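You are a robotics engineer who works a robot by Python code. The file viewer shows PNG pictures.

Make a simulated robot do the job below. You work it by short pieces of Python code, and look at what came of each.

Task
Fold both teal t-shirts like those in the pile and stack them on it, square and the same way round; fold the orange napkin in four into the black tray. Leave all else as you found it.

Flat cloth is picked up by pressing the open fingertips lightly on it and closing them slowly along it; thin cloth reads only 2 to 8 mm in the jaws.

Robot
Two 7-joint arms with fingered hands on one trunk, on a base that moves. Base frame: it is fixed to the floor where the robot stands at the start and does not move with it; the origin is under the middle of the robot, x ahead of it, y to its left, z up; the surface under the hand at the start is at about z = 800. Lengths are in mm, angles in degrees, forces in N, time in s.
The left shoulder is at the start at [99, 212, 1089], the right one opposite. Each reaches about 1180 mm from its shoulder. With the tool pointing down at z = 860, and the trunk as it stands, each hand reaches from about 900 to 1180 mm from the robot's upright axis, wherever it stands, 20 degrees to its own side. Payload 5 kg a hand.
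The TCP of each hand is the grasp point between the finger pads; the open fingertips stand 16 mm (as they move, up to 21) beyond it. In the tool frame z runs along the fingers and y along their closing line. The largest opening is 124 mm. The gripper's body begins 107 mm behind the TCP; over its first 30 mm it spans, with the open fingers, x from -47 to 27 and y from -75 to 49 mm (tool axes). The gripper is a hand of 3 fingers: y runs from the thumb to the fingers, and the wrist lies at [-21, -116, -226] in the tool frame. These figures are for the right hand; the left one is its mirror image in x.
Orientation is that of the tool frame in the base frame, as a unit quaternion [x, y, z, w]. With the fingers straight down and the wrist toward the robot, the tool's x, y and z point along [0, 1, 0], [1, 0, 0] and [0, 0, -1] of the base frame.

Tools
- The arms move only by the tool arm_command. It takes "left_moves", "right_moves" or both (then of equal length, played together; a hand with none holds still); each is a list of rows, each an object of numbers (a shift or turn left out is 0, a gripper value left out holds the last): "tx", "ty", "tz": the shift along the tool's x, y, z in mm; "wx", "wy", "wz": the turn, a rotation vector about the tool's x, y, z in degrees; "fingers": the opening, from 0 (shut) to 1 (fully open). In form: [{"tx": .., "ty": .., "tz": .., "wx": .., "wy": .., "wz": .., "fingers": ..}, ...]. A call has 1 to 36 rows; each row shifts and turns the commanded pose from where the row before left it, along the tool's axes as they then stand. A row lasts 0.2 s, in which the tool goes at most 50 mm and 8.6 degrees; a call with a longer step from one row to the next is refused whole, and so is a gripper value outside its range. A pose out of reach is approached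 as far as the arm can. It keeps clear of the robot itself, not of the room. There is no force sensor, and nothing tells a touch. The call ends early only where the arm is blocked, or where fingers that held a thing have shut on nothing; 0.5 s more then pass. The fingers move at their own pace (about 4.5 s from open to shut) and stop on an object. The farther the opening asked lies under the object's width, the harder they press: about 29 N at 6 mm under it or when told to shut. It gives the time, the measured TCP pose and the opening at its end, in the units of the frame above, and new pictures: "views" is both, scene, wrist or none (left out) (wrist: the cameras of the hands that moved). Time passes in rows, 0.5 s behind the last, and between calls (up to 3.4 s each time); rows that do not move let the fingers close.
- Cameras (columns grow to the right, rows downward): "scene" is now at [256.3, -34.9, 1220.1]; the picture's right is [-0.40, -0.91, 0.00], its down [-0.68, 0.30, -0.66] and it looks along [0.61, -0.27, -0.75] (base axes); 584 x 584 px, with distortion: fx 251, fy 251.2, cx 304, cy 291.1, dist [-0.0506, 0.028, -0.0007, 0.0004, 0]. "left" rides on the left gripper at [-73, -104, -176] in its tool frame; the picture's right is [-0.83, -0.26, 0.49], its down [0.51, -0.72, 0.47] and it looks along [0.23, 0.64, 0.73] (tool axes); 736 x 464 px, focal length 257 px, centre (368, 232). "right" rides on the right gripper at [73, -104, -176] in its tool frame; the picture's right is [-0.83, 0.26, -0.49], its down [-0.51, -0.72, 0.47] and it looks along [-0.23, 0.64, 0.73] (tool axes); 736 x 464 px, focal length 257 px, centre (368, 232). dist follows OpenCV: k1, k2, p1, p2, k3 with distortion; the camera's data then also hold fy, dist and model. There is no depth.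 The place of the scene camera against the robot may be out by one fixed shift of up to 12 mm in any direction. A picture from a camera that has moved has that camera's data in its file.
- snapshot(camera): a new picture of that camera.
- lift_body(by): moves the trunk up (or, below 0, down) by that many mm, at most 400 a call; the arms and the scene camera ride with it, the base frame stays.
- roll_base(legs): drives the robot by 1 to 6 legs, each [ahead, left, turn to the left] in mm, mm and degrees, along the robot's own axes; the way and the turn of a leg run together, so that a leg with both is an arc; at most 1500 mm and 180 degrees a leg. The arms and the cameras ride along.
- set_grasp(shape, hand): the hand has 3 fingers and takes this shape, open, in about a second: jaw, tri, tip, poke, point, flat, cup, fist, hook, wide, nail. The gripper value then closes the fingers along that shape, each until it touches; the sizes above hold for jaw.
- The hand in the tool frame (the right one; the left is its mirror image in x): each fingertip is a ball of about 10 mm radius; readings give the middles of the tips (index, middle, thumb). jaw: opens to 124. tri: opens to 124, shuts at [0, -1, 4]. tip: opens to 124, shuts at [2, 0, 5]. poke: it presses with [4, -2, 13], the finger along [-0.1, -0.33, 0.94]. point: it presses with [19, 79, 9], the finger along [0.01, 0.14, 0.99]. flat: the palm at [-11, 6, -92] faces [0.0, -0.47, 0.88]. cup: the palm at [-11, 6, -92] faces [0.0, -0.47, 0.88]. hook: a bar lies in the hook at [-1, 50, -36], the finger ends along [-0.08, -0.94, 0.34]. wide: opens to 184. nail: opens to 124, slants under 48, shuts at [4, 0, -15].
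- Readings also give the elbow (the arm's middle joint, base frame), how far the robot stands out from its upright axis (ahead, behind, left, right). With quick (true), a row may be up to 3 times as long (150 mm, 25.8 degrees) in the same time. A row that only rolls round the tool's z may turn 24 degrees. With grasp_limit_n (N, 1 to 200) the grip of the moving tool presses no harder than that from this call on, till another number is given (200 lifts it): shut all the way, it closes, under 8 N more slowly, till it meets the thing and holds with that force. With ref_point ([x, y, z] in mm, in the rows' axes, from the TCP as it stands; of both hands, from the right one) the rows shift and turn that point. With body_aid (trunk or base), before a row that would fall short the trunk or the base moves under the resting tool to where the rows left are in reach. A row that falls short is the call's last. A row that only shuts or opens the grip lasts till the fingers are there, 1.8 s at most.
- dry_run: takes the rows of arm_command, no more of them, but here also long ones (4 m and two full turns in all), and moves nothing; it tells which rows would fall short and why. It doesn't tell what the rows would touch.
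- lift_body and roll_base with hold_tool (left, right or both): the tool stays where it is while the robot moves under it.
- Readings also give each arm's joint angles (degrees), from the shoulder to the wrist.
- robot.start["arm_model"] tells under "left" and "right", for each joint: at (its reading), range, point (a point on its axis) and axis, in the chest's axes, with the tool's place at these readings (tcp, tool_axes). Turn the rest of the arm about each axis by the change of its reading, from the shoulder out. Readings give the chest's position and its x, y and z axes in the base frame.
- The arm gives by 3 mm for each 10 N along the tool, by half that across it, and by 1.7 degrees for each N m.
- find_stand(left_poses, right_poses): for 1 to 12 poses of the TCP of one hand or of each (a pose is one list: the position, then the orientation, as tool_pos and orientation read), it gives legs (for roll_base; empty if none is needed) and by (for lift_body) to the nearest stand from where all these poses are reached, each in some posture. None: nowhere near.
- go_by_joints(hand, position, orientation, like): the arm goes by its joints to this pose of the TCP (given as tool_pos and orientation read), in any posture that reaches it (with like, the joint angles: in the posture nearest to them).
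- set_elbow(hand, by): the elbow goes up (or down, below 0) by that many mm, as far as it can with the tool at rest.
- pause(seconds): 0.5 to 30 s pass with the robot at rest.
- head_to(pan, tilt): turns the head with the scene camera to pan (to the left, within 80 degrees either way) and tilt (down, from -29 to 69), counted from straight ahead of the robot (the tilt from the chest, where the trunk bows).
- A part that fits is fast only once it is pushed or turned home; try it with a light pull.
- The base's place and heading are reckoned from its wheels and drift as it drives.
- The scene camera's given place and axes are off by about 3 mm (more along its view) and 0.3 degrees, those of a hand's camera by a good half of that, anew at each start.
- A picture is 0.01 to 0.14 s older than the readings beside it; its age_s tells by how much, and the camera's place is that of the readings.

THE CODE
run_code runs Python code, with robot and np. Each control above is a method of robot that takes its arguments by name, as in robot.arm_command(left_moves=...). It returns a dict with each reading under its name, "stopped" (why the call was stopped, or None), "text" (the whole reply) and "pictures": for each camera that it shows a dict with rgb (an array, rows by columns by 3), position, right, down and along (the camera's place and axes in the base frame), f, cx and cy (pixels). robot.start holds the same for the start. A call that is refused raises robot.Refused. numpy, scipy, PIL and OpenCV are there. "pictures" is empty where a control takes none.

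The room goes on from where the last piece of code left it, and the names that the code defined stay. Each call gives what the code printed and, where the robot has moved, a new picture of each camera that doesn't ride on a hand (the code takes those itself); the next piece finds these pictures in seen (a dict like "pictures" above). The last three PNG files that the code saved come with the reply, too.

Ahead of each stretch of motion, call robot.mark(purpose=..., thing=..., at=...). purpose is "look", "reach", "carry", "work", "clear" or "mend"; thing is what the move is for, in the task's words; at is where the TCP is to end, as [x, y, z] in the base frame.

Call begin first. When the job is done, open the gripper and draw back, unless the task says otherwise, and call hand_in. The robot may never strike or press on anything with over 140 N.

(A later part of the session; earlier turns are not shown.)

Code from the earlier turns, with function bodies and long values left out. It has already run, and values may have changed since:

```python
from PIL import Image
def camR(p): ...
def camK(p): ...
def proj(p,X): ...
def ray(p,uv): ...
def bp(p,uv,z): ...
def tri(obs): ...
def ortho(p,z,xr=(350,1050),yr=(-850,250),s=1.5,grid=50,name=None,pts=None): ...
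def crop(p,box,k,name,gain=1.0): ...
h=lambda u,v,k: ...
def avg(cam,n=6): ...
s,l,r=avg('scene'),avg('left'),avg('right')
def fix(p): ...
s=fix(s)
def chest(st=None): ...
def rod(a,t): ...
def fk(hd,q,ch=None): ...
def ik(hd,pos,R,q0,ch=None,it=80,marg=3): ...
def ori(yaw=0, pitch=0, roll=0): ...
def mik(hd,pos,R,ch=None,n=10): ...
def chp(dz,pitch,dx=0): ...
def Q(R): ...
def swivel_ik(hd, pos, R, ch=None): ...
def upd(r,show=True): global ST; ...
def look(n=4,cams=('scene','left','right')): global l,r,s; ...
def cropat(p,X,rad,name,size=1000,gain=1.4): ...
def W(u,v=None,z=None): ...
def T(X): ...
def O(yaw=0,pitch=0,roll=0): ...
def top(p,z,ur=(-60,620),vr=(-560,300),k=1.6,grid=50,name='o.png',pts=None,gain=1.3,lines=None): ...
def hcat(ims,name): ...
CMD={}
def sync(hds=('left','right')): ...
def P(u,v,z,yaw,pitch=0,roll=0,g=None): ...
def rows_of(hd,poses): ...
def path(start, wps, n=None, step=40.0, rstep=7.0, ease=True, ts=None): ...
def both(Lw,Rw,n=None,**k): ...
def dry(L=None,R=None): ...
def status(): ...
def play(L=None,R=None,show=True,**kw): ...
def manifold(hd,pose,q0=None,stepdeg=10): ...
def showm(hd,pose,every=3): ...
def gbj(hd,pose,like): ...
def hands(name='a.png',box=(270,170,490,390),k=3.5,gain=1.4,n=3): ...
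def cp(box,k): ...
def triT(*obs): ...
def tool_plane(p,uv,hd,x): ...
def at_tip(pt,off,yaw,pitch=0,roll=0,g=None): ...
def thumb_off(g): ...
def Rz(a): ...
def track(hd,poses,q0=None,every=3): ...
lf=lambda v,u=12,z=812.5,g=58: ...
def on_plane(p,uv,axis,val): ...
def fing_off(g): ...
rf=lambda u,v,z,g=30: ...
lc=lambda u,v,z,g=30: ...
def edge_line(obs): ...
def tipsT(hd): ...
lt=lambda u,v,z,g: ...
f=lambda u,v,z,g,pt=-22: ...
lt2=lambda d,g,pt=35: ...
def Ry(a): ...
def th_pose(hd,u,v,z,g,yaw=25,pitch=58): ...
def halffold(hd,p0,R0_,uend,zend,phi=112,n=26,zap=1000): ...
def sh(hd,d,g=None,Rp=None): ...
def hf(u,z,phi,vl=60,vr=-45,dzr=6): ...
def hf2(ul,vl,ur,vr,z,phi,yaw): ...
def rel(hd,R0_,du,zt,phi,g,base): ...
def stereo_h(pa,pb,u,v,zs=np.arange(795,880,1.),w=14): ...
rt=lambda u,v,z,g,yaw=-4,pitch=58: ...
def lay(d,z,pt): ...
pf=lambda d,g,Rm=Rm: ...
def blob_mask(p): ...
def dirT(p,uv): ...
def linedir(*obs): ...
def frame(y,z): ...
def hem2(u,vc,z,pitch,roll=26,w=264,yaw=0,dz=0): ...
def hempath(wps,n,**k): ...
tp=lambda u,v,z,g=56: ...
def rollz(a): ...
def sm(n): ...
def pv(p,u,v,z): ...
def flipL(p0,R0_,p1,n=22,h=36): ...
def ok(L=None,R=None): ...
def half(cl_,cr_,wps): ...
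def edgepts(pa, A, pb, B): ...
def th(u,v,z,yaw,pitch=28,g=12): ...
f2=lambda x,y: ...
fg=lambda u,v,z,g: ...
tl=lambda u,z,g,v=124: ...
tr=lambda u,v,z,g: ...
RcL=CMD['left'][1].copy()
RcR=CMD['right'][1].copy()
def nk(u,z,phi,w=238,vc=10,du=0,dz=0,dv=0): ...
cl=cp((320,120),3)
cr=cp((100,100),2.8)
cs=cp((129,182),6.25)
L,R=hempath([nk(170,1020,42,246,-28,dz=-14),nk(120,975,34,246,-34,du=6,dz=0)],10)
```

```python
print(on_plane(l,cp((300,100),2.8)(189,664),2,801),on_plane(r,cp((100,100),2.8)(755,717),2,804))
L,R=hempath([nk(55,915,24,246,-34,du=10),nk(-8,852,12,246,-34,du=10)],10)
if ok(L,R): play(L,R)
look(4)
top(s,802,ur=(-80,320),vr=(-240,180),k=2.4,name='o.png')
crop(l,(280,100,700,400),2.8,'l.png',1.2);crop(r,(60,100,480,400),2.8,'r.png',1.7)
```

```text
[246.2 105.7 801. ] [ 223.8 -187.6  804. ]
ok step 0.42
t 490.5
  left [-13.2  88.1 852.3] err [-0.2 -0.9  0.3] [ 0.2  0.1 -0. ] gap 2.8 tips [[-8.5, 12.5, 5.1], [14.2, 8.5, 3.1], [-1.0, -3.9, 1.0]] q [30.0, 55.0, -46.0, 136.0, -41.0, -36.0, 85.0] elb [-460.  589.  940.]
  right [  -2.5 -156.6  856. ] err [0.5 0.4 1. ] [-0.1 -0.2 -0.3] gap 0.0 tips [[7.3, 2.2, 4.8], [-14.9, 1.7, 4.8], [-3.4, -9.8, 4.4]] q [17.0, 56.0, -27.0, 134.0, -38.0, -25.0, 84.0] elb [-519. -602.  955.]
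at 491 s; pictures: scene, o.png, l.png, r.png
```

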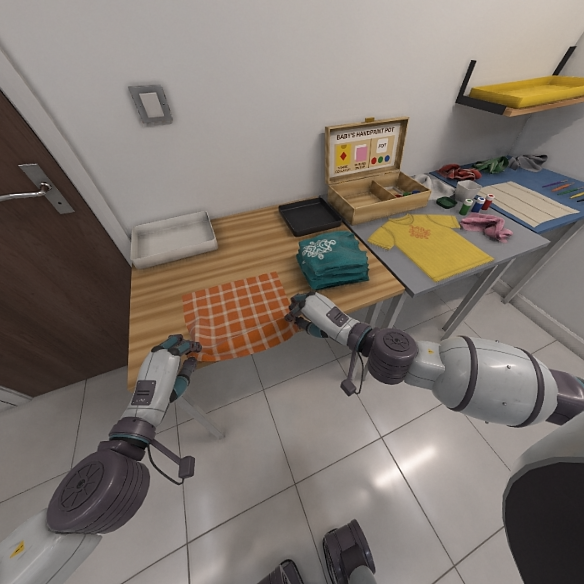

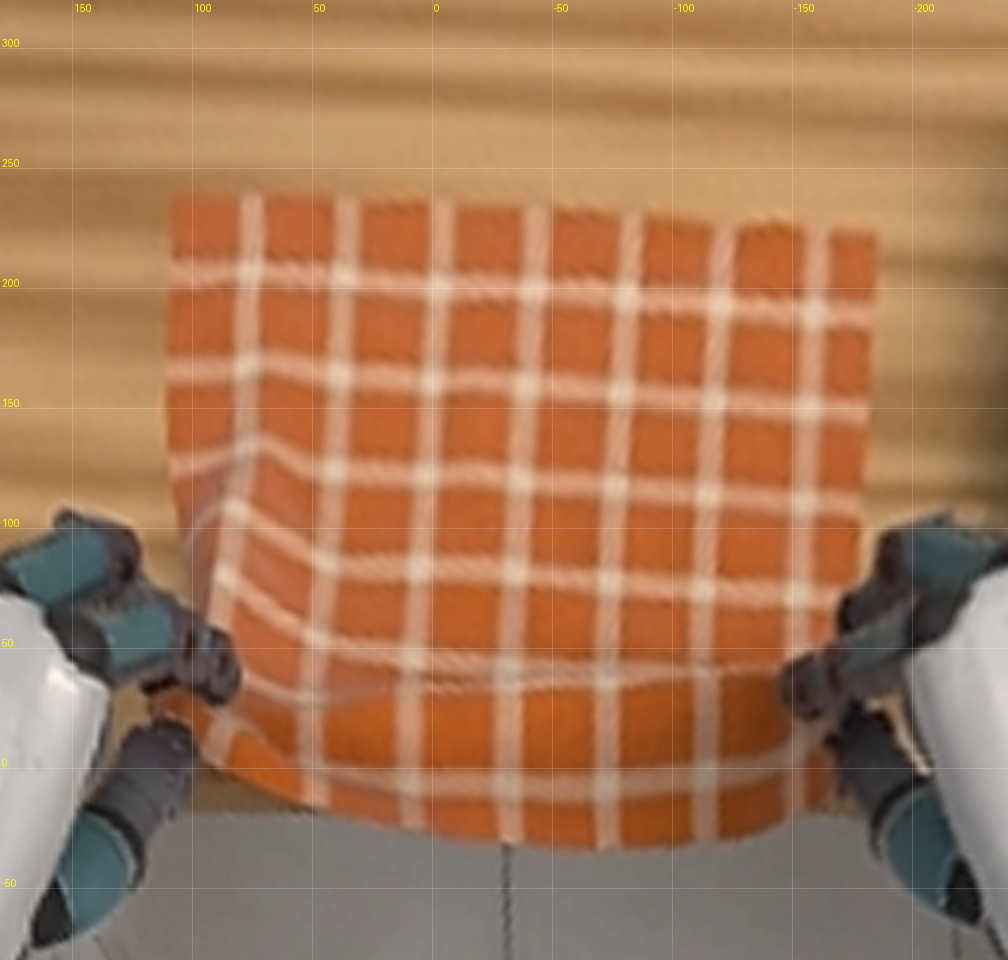

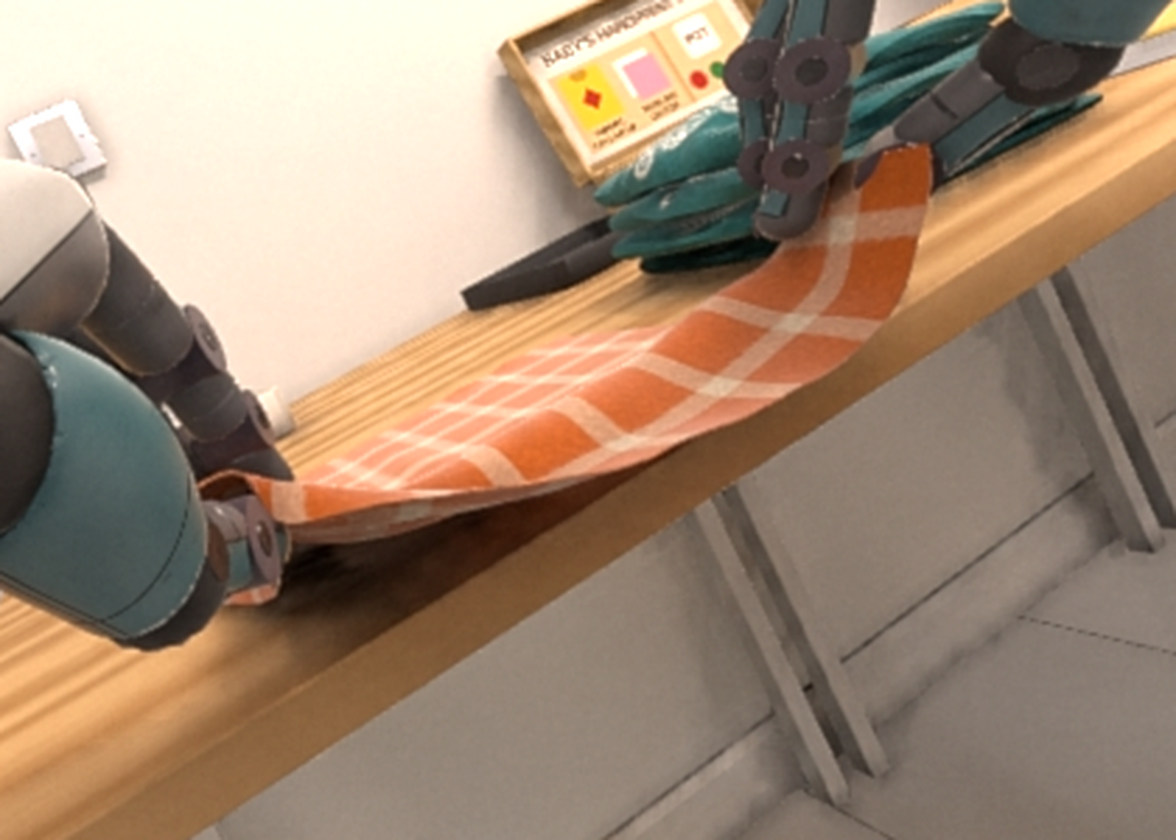

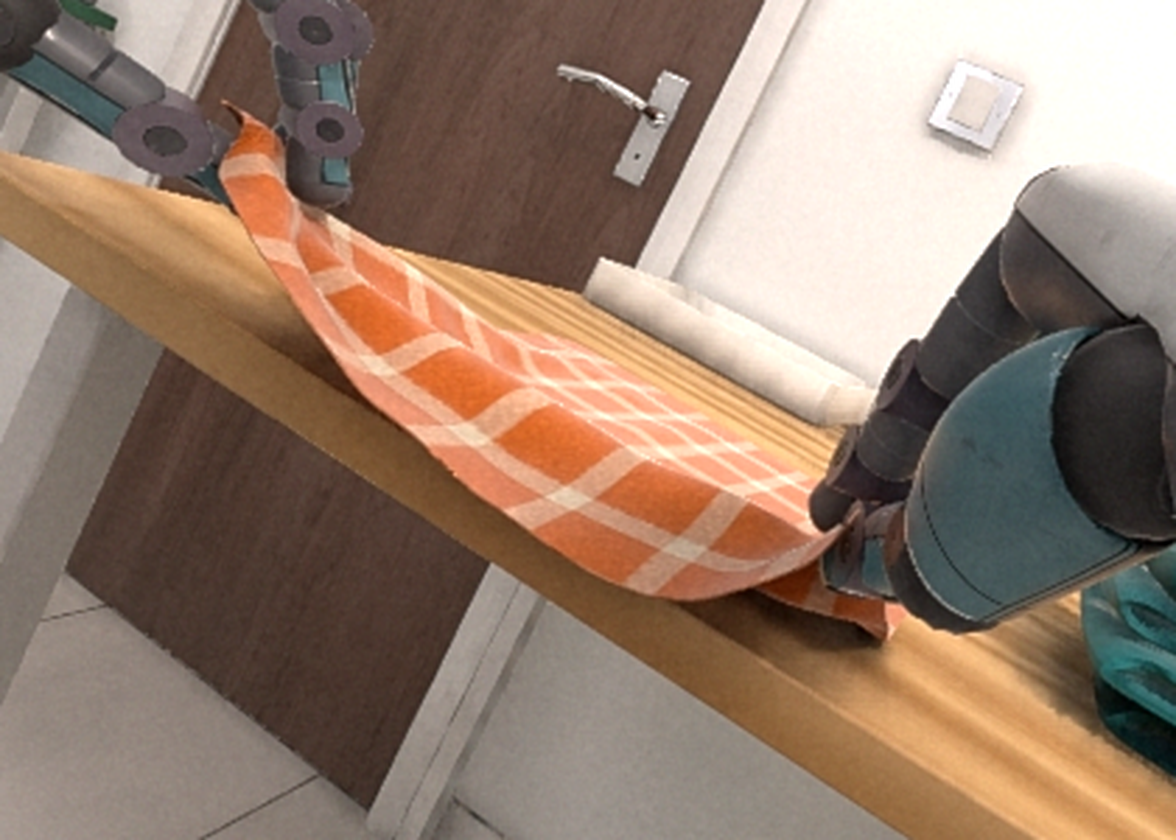

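```python
RzN=Rz(-3.1)
def nk2(pl,pr,phi): return (np.array(pl,float),RzN@Ry(phi)@RcL,0),(np.array(pr,float),RzN@Ry(phi)@RcR,0)
L,R=hempath([nk2((-33,99,815),(-31,-152,819),2)],6)
if ok(L,R): play(L,R)
look(4)
top(s,802,ur=(-80,320),vr=(-240,180),k=2.4,name='o.png')
crop(l,(280,100,700,400),2.8,'l.png',1.2);crop(r,(60,100,480,400),2.8,'r.png',1.7)
```

```text
ok step 0.26
t 492.3
  left [-33.5  98.  815. ] err [-0.5 -1.   0. ] [ 0.1  0.4 -0.2] gap 2.7 tips [[-8.5, 12.5, 5.1], [14.2, 8.5, 3.1], [0.6, -5.0, 1.3]] q [15.0, 49.0, -34.0, 129.0, -78.0, -22.0, 108.0] elb [-542.  559.  906.]
  right [ -30.5 -151.1  819.7] err [0.5 0.9 0.7] [-0.1  0.4 -0.2] gap 0.0 tips [[8.2, 2.1, 5.3], [-15.0, 1.8, 3.7], [-3.4, -9.8, 4.4]] q [1.0, 34.0, -12.0, 130.0, -65.0, -8.0, 89.0] elb [-648. -472.  859.]
at 492 s; pictures: scene, o.png, l.png, r.png
```

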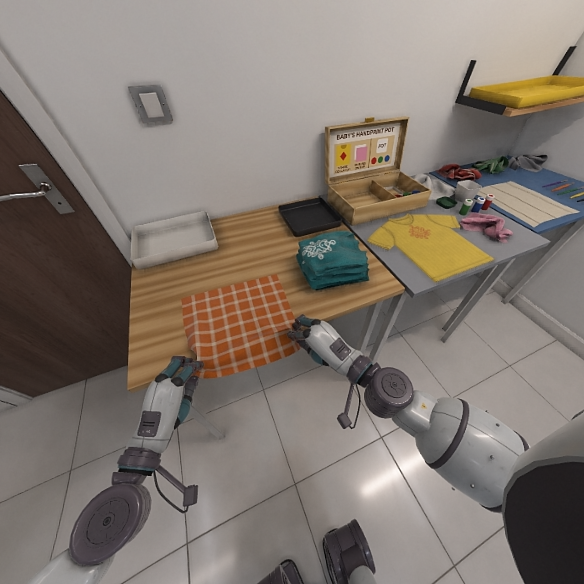

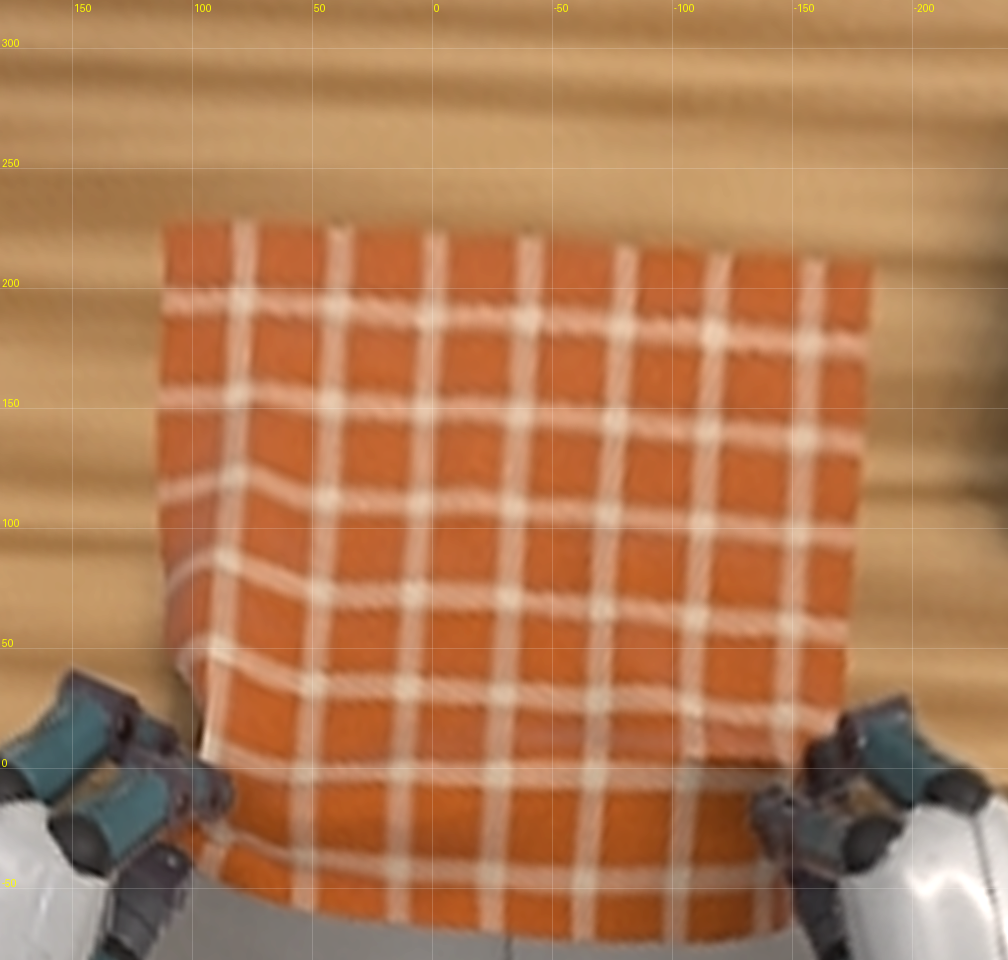

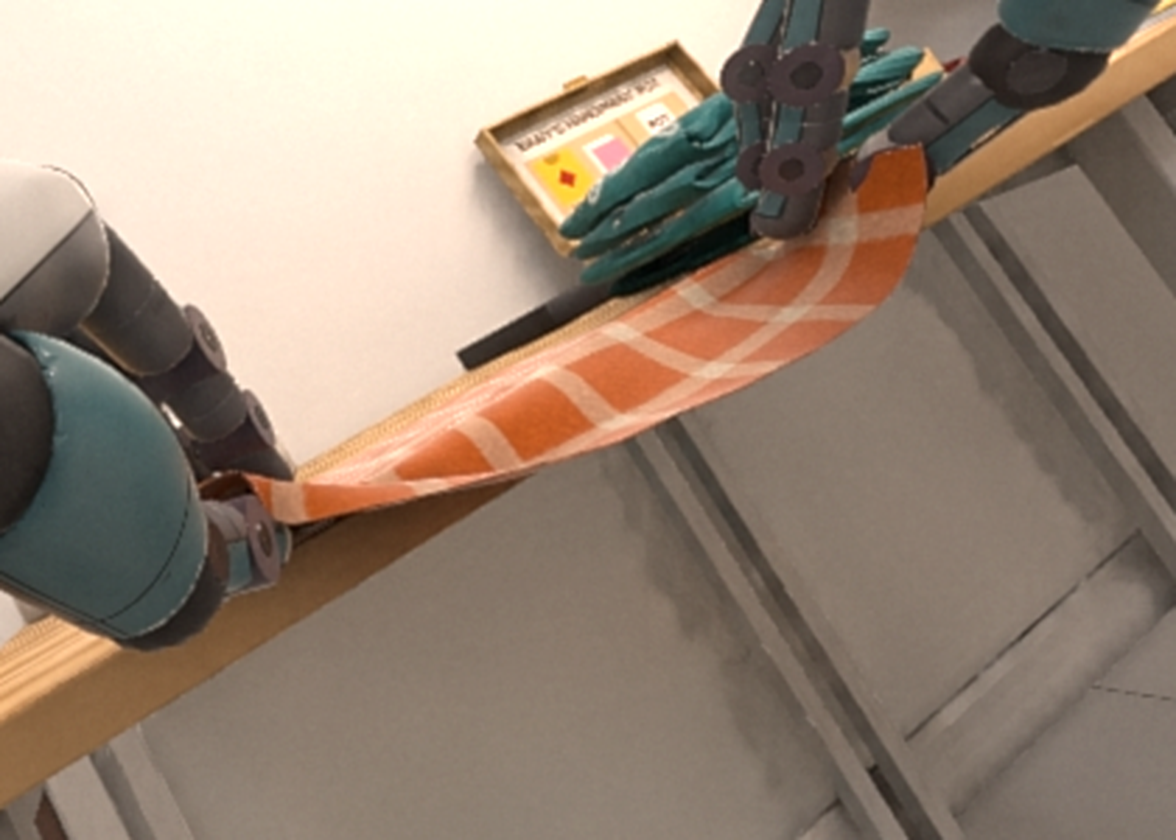

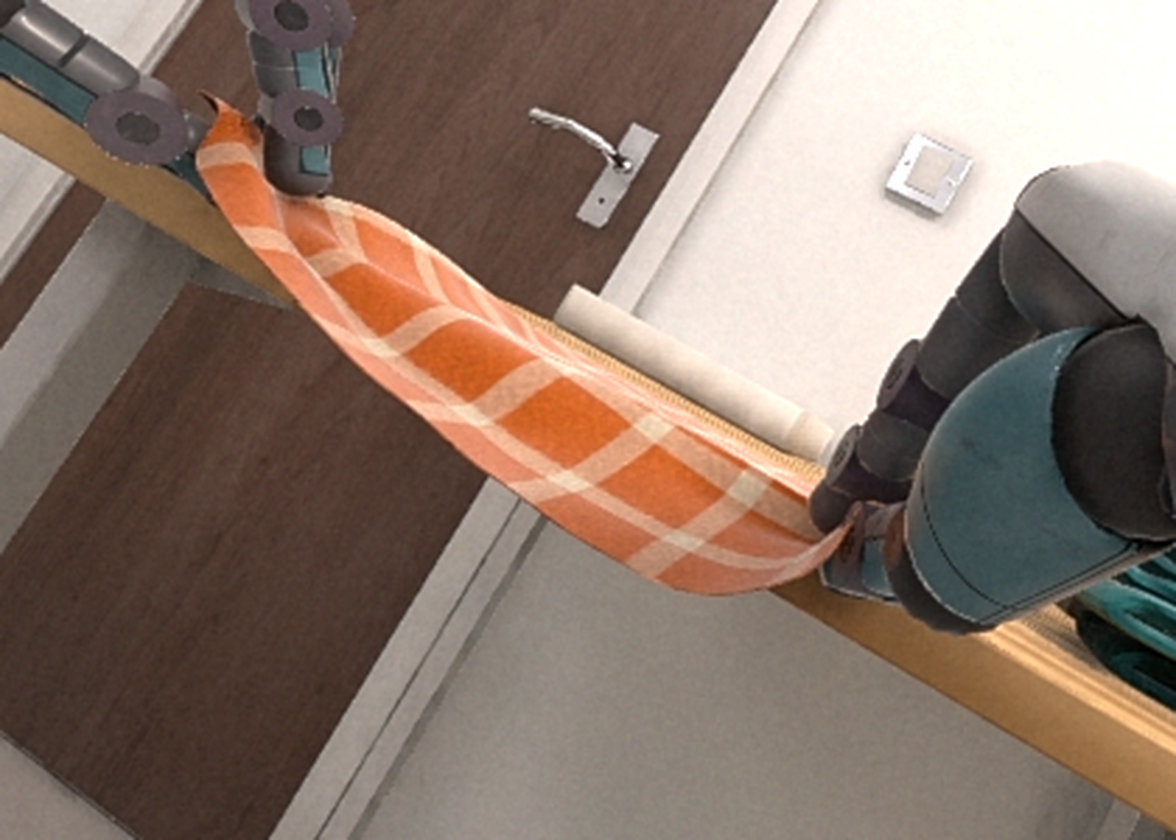

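```python
Lw=[((-2,96.5,866),20),((48,93.5,905),45),((105,90,908),66),((158,87,880),88),((194,85,840),104)]
Rw=[((-6,-152.5,862),20,2),((37,-155,894),45,4),((85,-157.5,897),66,6),((129,-160,874),88,8),((159,-162,843),104,8)]
Lp=[(np.array(p,float),RzN@Ry(f)@RcL,0) for p,f in Lw]
Rp=[(np.array(p,float),RzN@Ry(f)@Rz(-y)@RcR,0) for p,f,y in Rw]
L=path(CMD['left'],Lp,n=22,ts=range(6));R=path(CMD['right'],Rp,n=22,ts=range(6))
pts=np.array([[x,y,z] for x in (-37,31) for y in (-70,-30,0,50) for z in (-60,-107,-159,-200)])
for q in R[10::3]+[R[-1]]:
    X=q[0]+pts@q[1].T;m=(X[:,2]<915)&(X[:,0]<262)
    print(q[0].round(),X[m][:,1].min().round() if m.any() else None)
if ok(L,R):
    robot.mark(purpose='work',thing='orange napkin, first fold',at=W(Rp[-1][0]).round().tolist())
    play(L,R)
look(4)
top(s,804,ur=(-20,320),vr=(-240,180),k=2.4,name='o.png')
Image.fromarray(l['rgb']).resize((1472,928)).save('l.png');Image.fromarray(np.clip(r['rgb']*1.5,0,255).astype(np.uint8)).resize((1472,928)).save('r.png')
```

```text
[  61. -156.  896.] None
[  96. -158.  895.] None
[ 127. -160.  875.] -212.0
[ 151. -161.  854.] -221.0
[ 159. -162.  843.] -228.0
ok step 0.71
t 497.3
  left [193.5  84.2 840.1] err [-0.5 -0.8  0.1] [-0.3  0.2  0.1] gap 2.5 tips [[-9.8, 11.8, 4.4], [14.2, 8.5, 3.1], [0.1, -4.4, 0.6]] q [91.0, 31.0, -66.0, 70.0, 91.0, -85.0, 34.0] elb [-109.  428. 1055.]
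  right [ 158.9 -161.4  843.3] err [-0.1  0.6  0.3] [ 0.  -0.1  0.1] gap 0.0 tips [[7.0, 2.4, 4.0], [-14.4, 3.3, 5.7], [-2.5, -8.5, 3.7]] q [82.0, 36.0, -51.0, 80.0, 78.0, -96.0, 41.0] elb [-157. -469. 1015.]
at 497 s; pictures: scene, o.png, l.png, r.png
```

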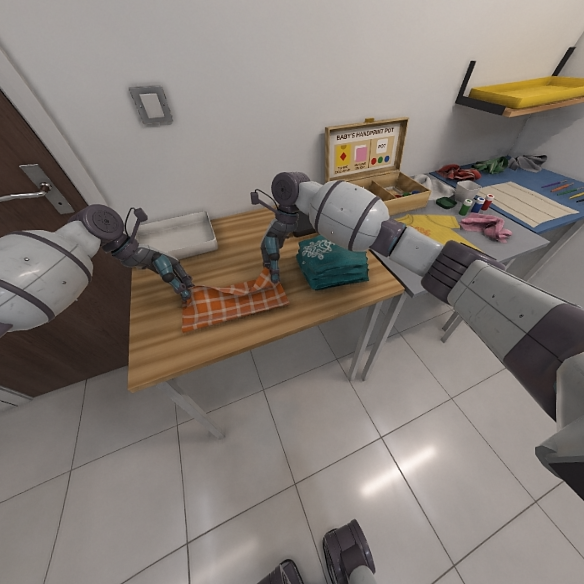

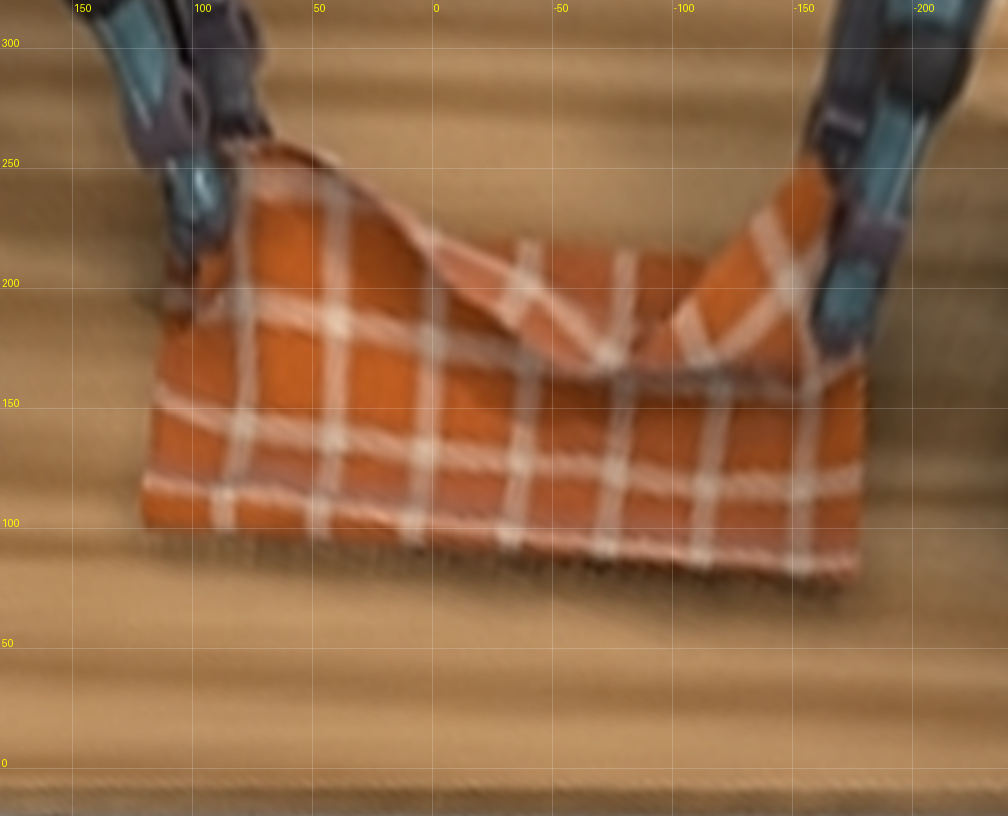

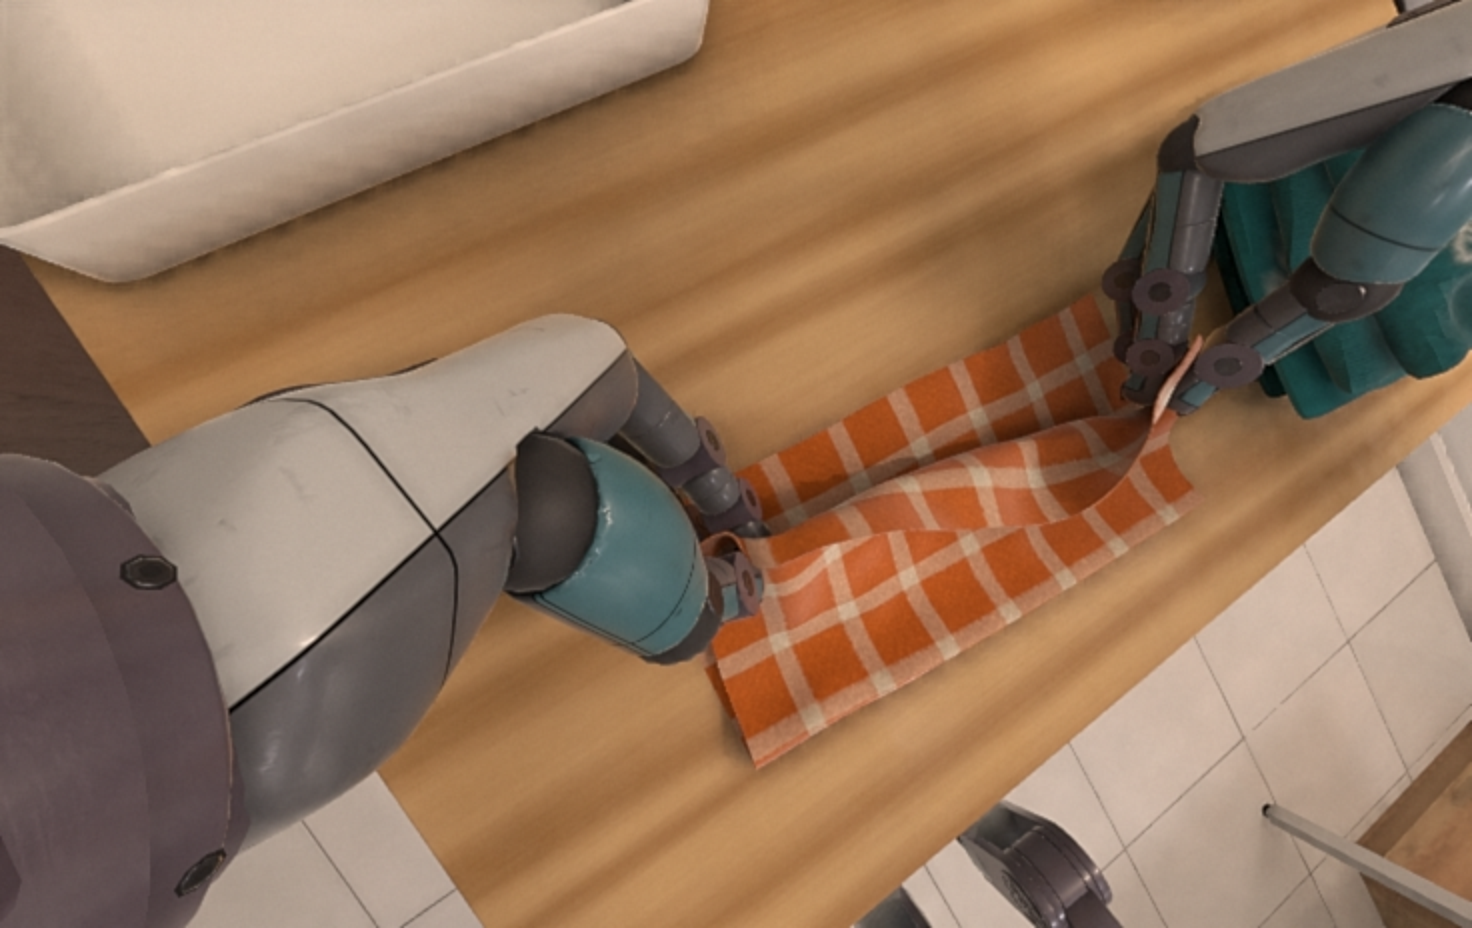

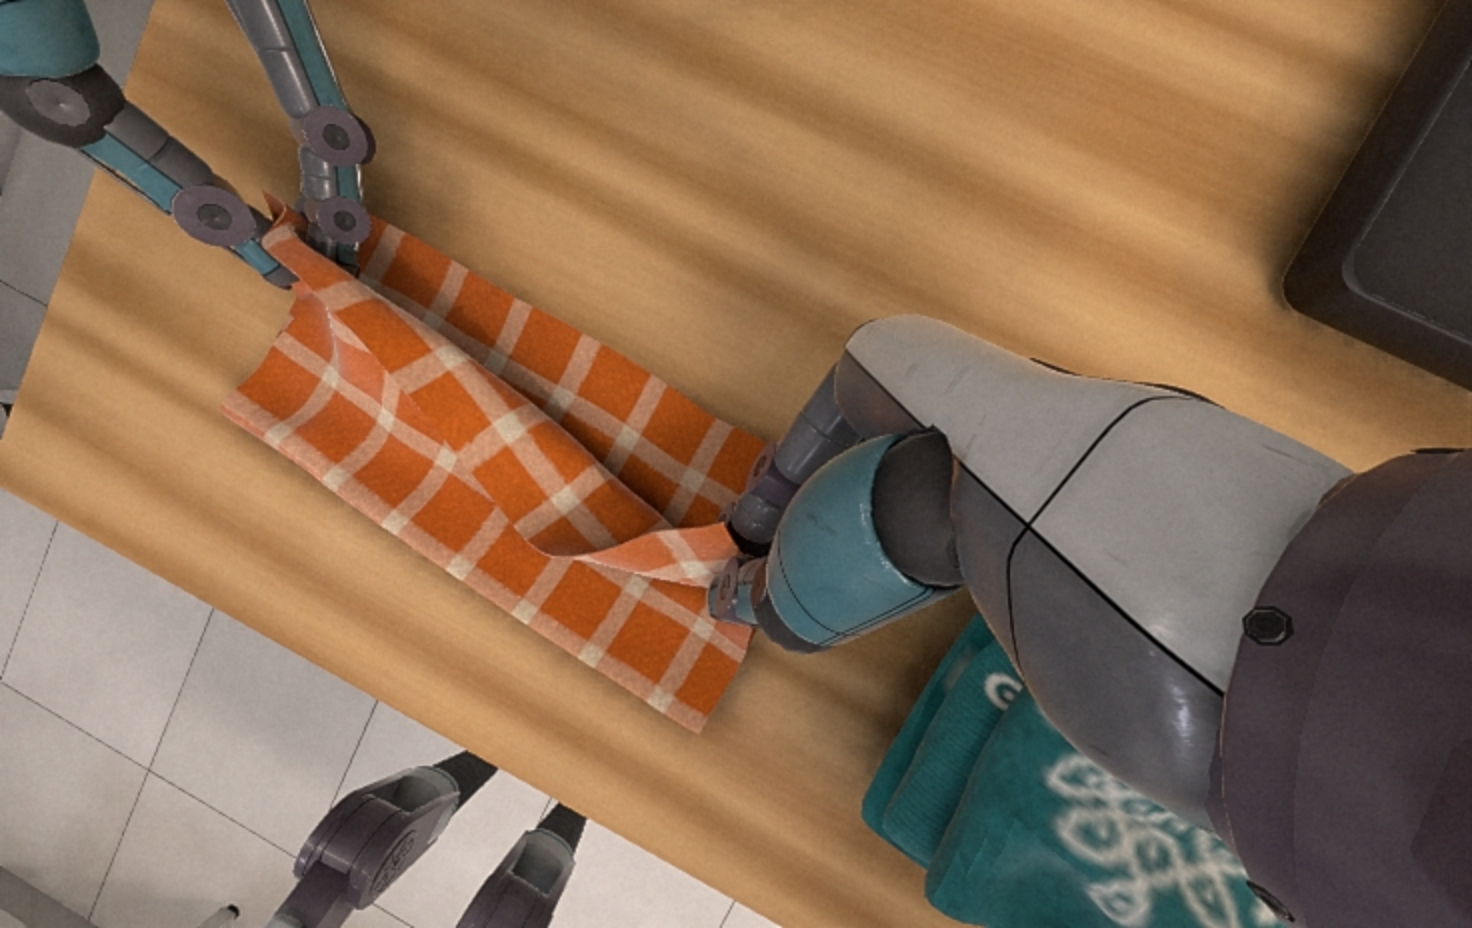

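```python
crop(l,(340,130,620,400),4.2,'l.png',1.3);crop(r,(100,80,400,380),3.8,'r.png',1.8)
cropat(s,W([160,-40,820]),170,'o.png',1100)
```

```text
o.png (167, 227, 301, 361) 8.208955223880597
at 497 s; pictures: l.png, r.png, o.png
```

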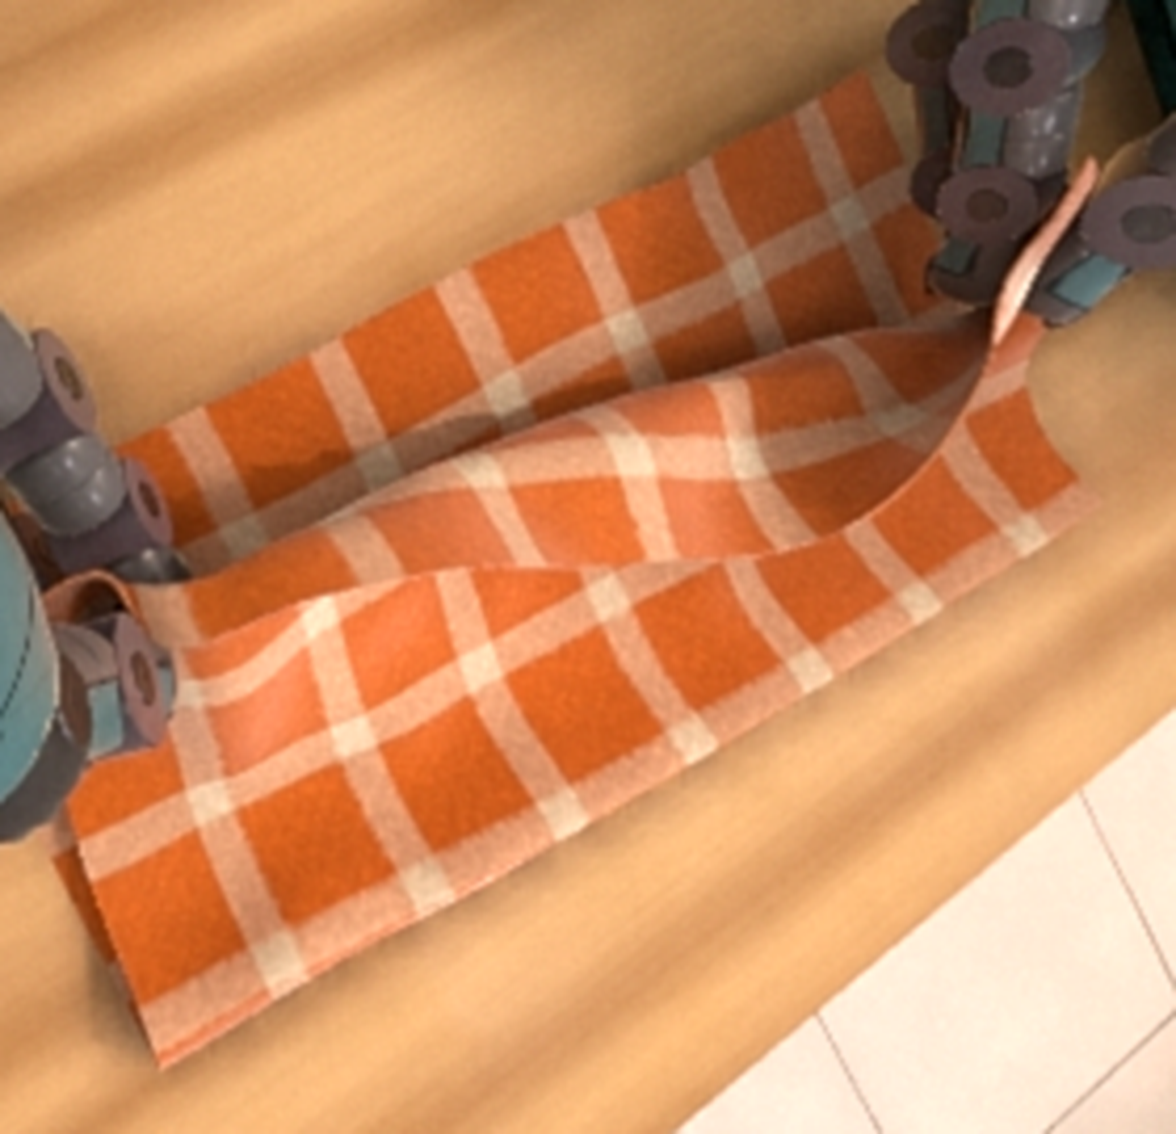

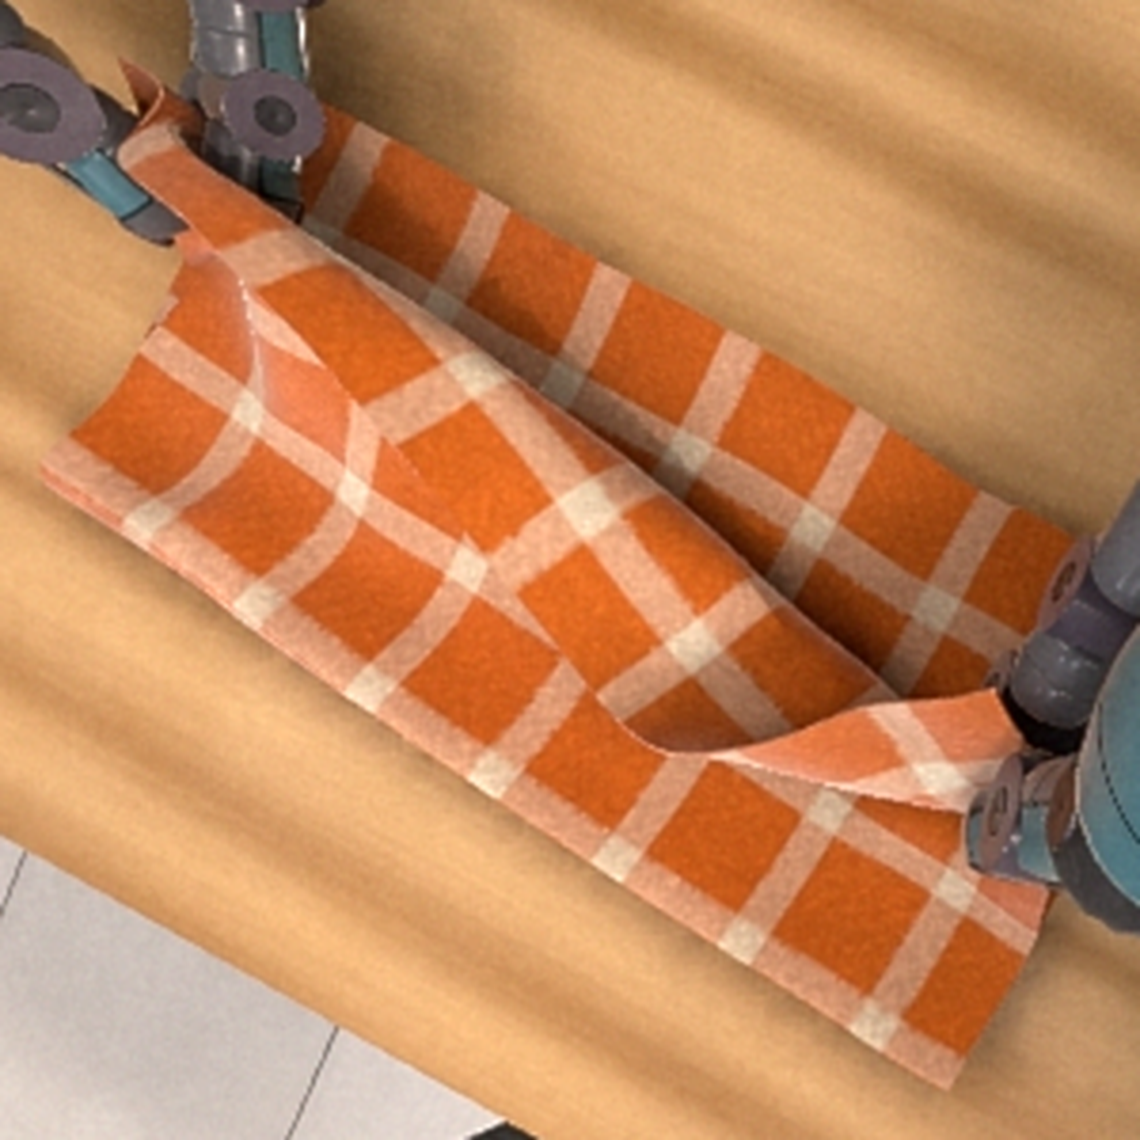

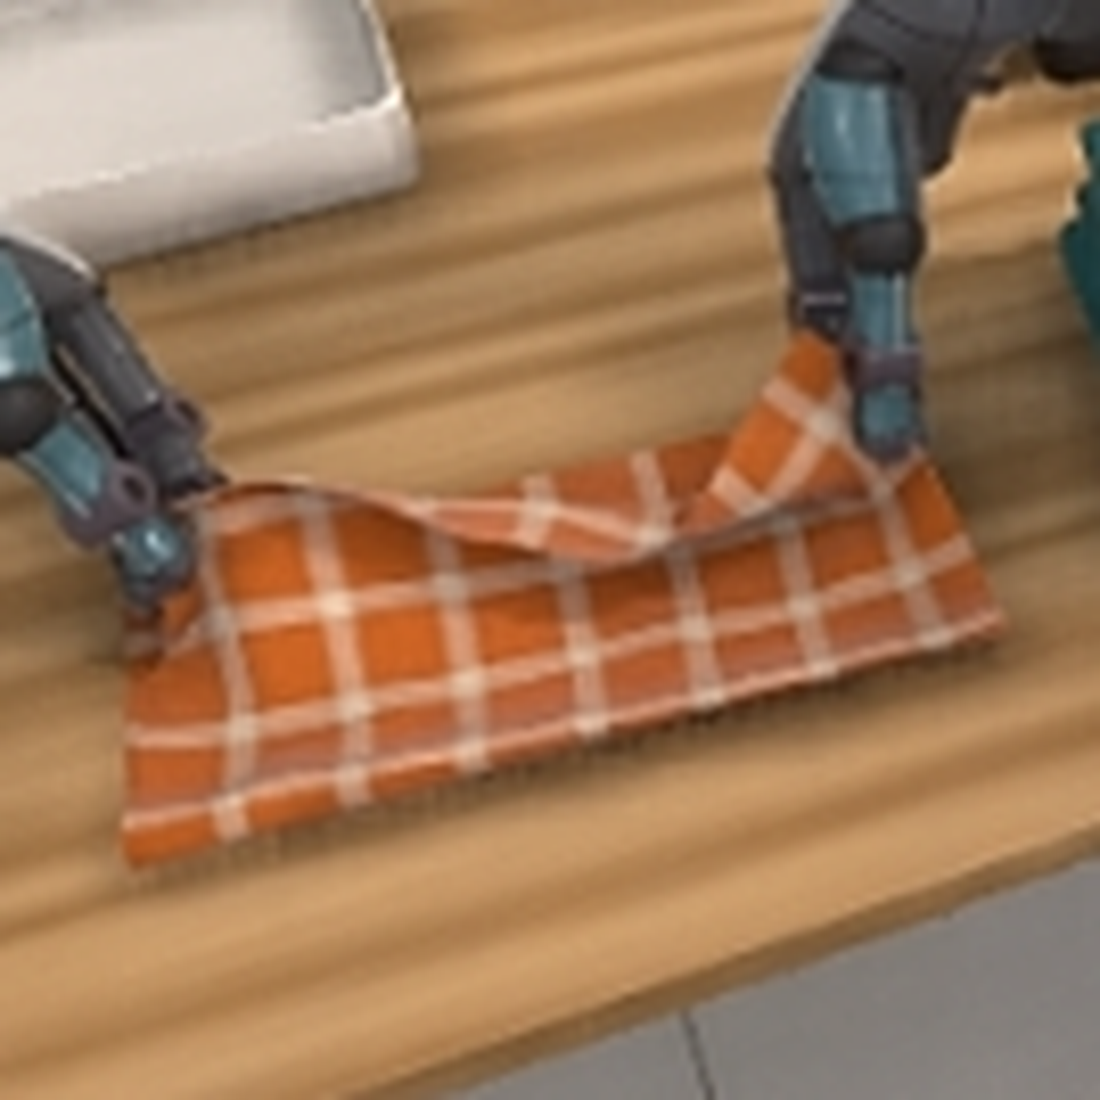

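```python
cl=cp((340,130),4.2);cr=cp((100,80),3.8)
for nm,a,b in (('s0 end',(172,645),(128,152)),('s1 end',(378,580),(232,272)),('s2 end',(527,565),(378,425)),('s3 end',(660,560),(505,575)),('s4 end',(797,545),(612,707)),('s5 end',(945,440),(730,760)),('s6 end',(1005,310),(890,703)),('tip',(1092,160),(997,690)),('s2c1',(485,472),(480,372)),('s3c1',(630,457),(595,508)),('s4c1',(745,460),(693,648)),
  ('s0c3',(208,802),(247,412)),('s1c3',(352,735),(352,492)),('s2c3',(478,668),(468,570)),('s0c4',(283,968),(143,522)),('s3c4',(695,742),(490,778)),('s6c4',(1027,537),(873,1027)),('far s3',(452,278),(742,337)),('far s1',(187,417),(493,198))):
    print(nm,triT((l,cl(*a)),(r,cr(*b))))
```

```text
s0 end (array([197.3,  74.3, 854.8]), [3.8, 3.6])
s1 end (array([186.2,  35.4, 860.3]), [1.4, 1.4])
s2 end (array([167.7,   1.5, 848.9]), [1.5, 1.6])
s3 end (array([146.8, -32.7, 838.3]), [1.4, 1.5])
s4 end (array([129.2, -67.7, 835.6]), [1.3, 1.4])
s5 end (array([ 136.8, -102.4,  850.2]), [0.7, 0.7])
s6 end (array([ 160.1, -128.2,  853.4]), [5.3, 6.2])
tip (array([ 179.5, -148.6,  868.1]), [0.8, 1.0])
s2c1 (array([185.8,  -6.6, 836.1]), [2.4, 2.5])
s3c1 (array([168.2, -42.5, 831.3]), [1.9, 2.1])
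s4c1 (array([147.1, -75.4, 823.2]), [0.8, 0.8])
s0c3 (array([142.3,  77.7, 798.7]), [2.0, 1.9])
s1c3 (array([136.,  39., 800.]), [1.6, 1.6])
s2c3 (array([130.3,   0.9, 797.6]), [1.3, 1.4])
s0c4 (array([105.4,  83. , 811. ]), [2.7, 2.6])
s3c4 (array([ 87.6, -35.4, 811.2]), [0.9, 0.9])
s6c4 (array([  75.1, -155.1,  809.4]), [0.1, 0.0])
far s3 (array([220.2, -43.8, 797.1]), [1.6, 1.7])
far s1 (array([224.9,  35.4, 797.3]), [2.3, 2.3])
at 497 s; pictures: none, as the robot has not moved
```

```python
Lw=[((150,87,884),98),((102,90,897),90),((138,88,880),98),((176,86,838),106)]
Rw=[((128,-160,870),98,6),((90,-157.5,884),90,4),((122,-160,868),98,4),((153,-162,841),104,5)]
Lp=[(np.array(p,float),RzN@Ry(f)@RcL,0) for p,f in Lw]
Rp=[(np.array(p,float),RzN@Ry(f)@Rz(-y)@RcR,0) for p,f,y in Rw]
L=path(CMD['left'],Lp,n=16,ts=range(5));R=path(CMD['right'],Rp,n=16,ts=range(5))
if ok(L,R):
    robot.mark(purpose='mend',thing='orange napkin, even up the first fold',at=W(Rp[-1][0]).round().tolist())
    play(L,R)
look(4)
crop(l,(340,130,620,400),4.2,'l.png',1.3);crop(r,(100,80,400,380),3.8,'r.png',1.8)
hcat([top(l,799,ur=(40,260),vr=(-210,140),k=2.2,grid=20,name=None),top(r,799,ur=(40,260),vr=(-210,140),k=2.2,grid=20,name=None,gain=1.8)],'o.png')
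```

```text
ok step 0.36
t 501.2
  left [175.5  85.2 837.6] err [-0.5 -0.8 -0.4] [-0.   0.  -0.1] gap 2.5 tips [[-9.8, 11.8, 4.4], [14.2, 8.5, 3.1], [0.1, -4.4, 0.6]] q [90.0, 32.0, -66.0, 72.0, 92.0, -86.0, 36.0] elb [-115.  437. 1052.]
  right [ 152.1 -161.6  841.9] err [-0.9  0.4  0.9] [-0.2  0.2 -0.2] gap 0.0 tips [[7.0, 2.4, 4.0], [-14.4, 3.3, 5.7], [-2.5, -8.5, 3.7]] q [80.0, 37.0, -50.0, 82.0, 80.0, -94.0, 41.0] elb [-166. -477. 1009.]
at 501 s; pictures: scene, l.png, r.png, o.png
```

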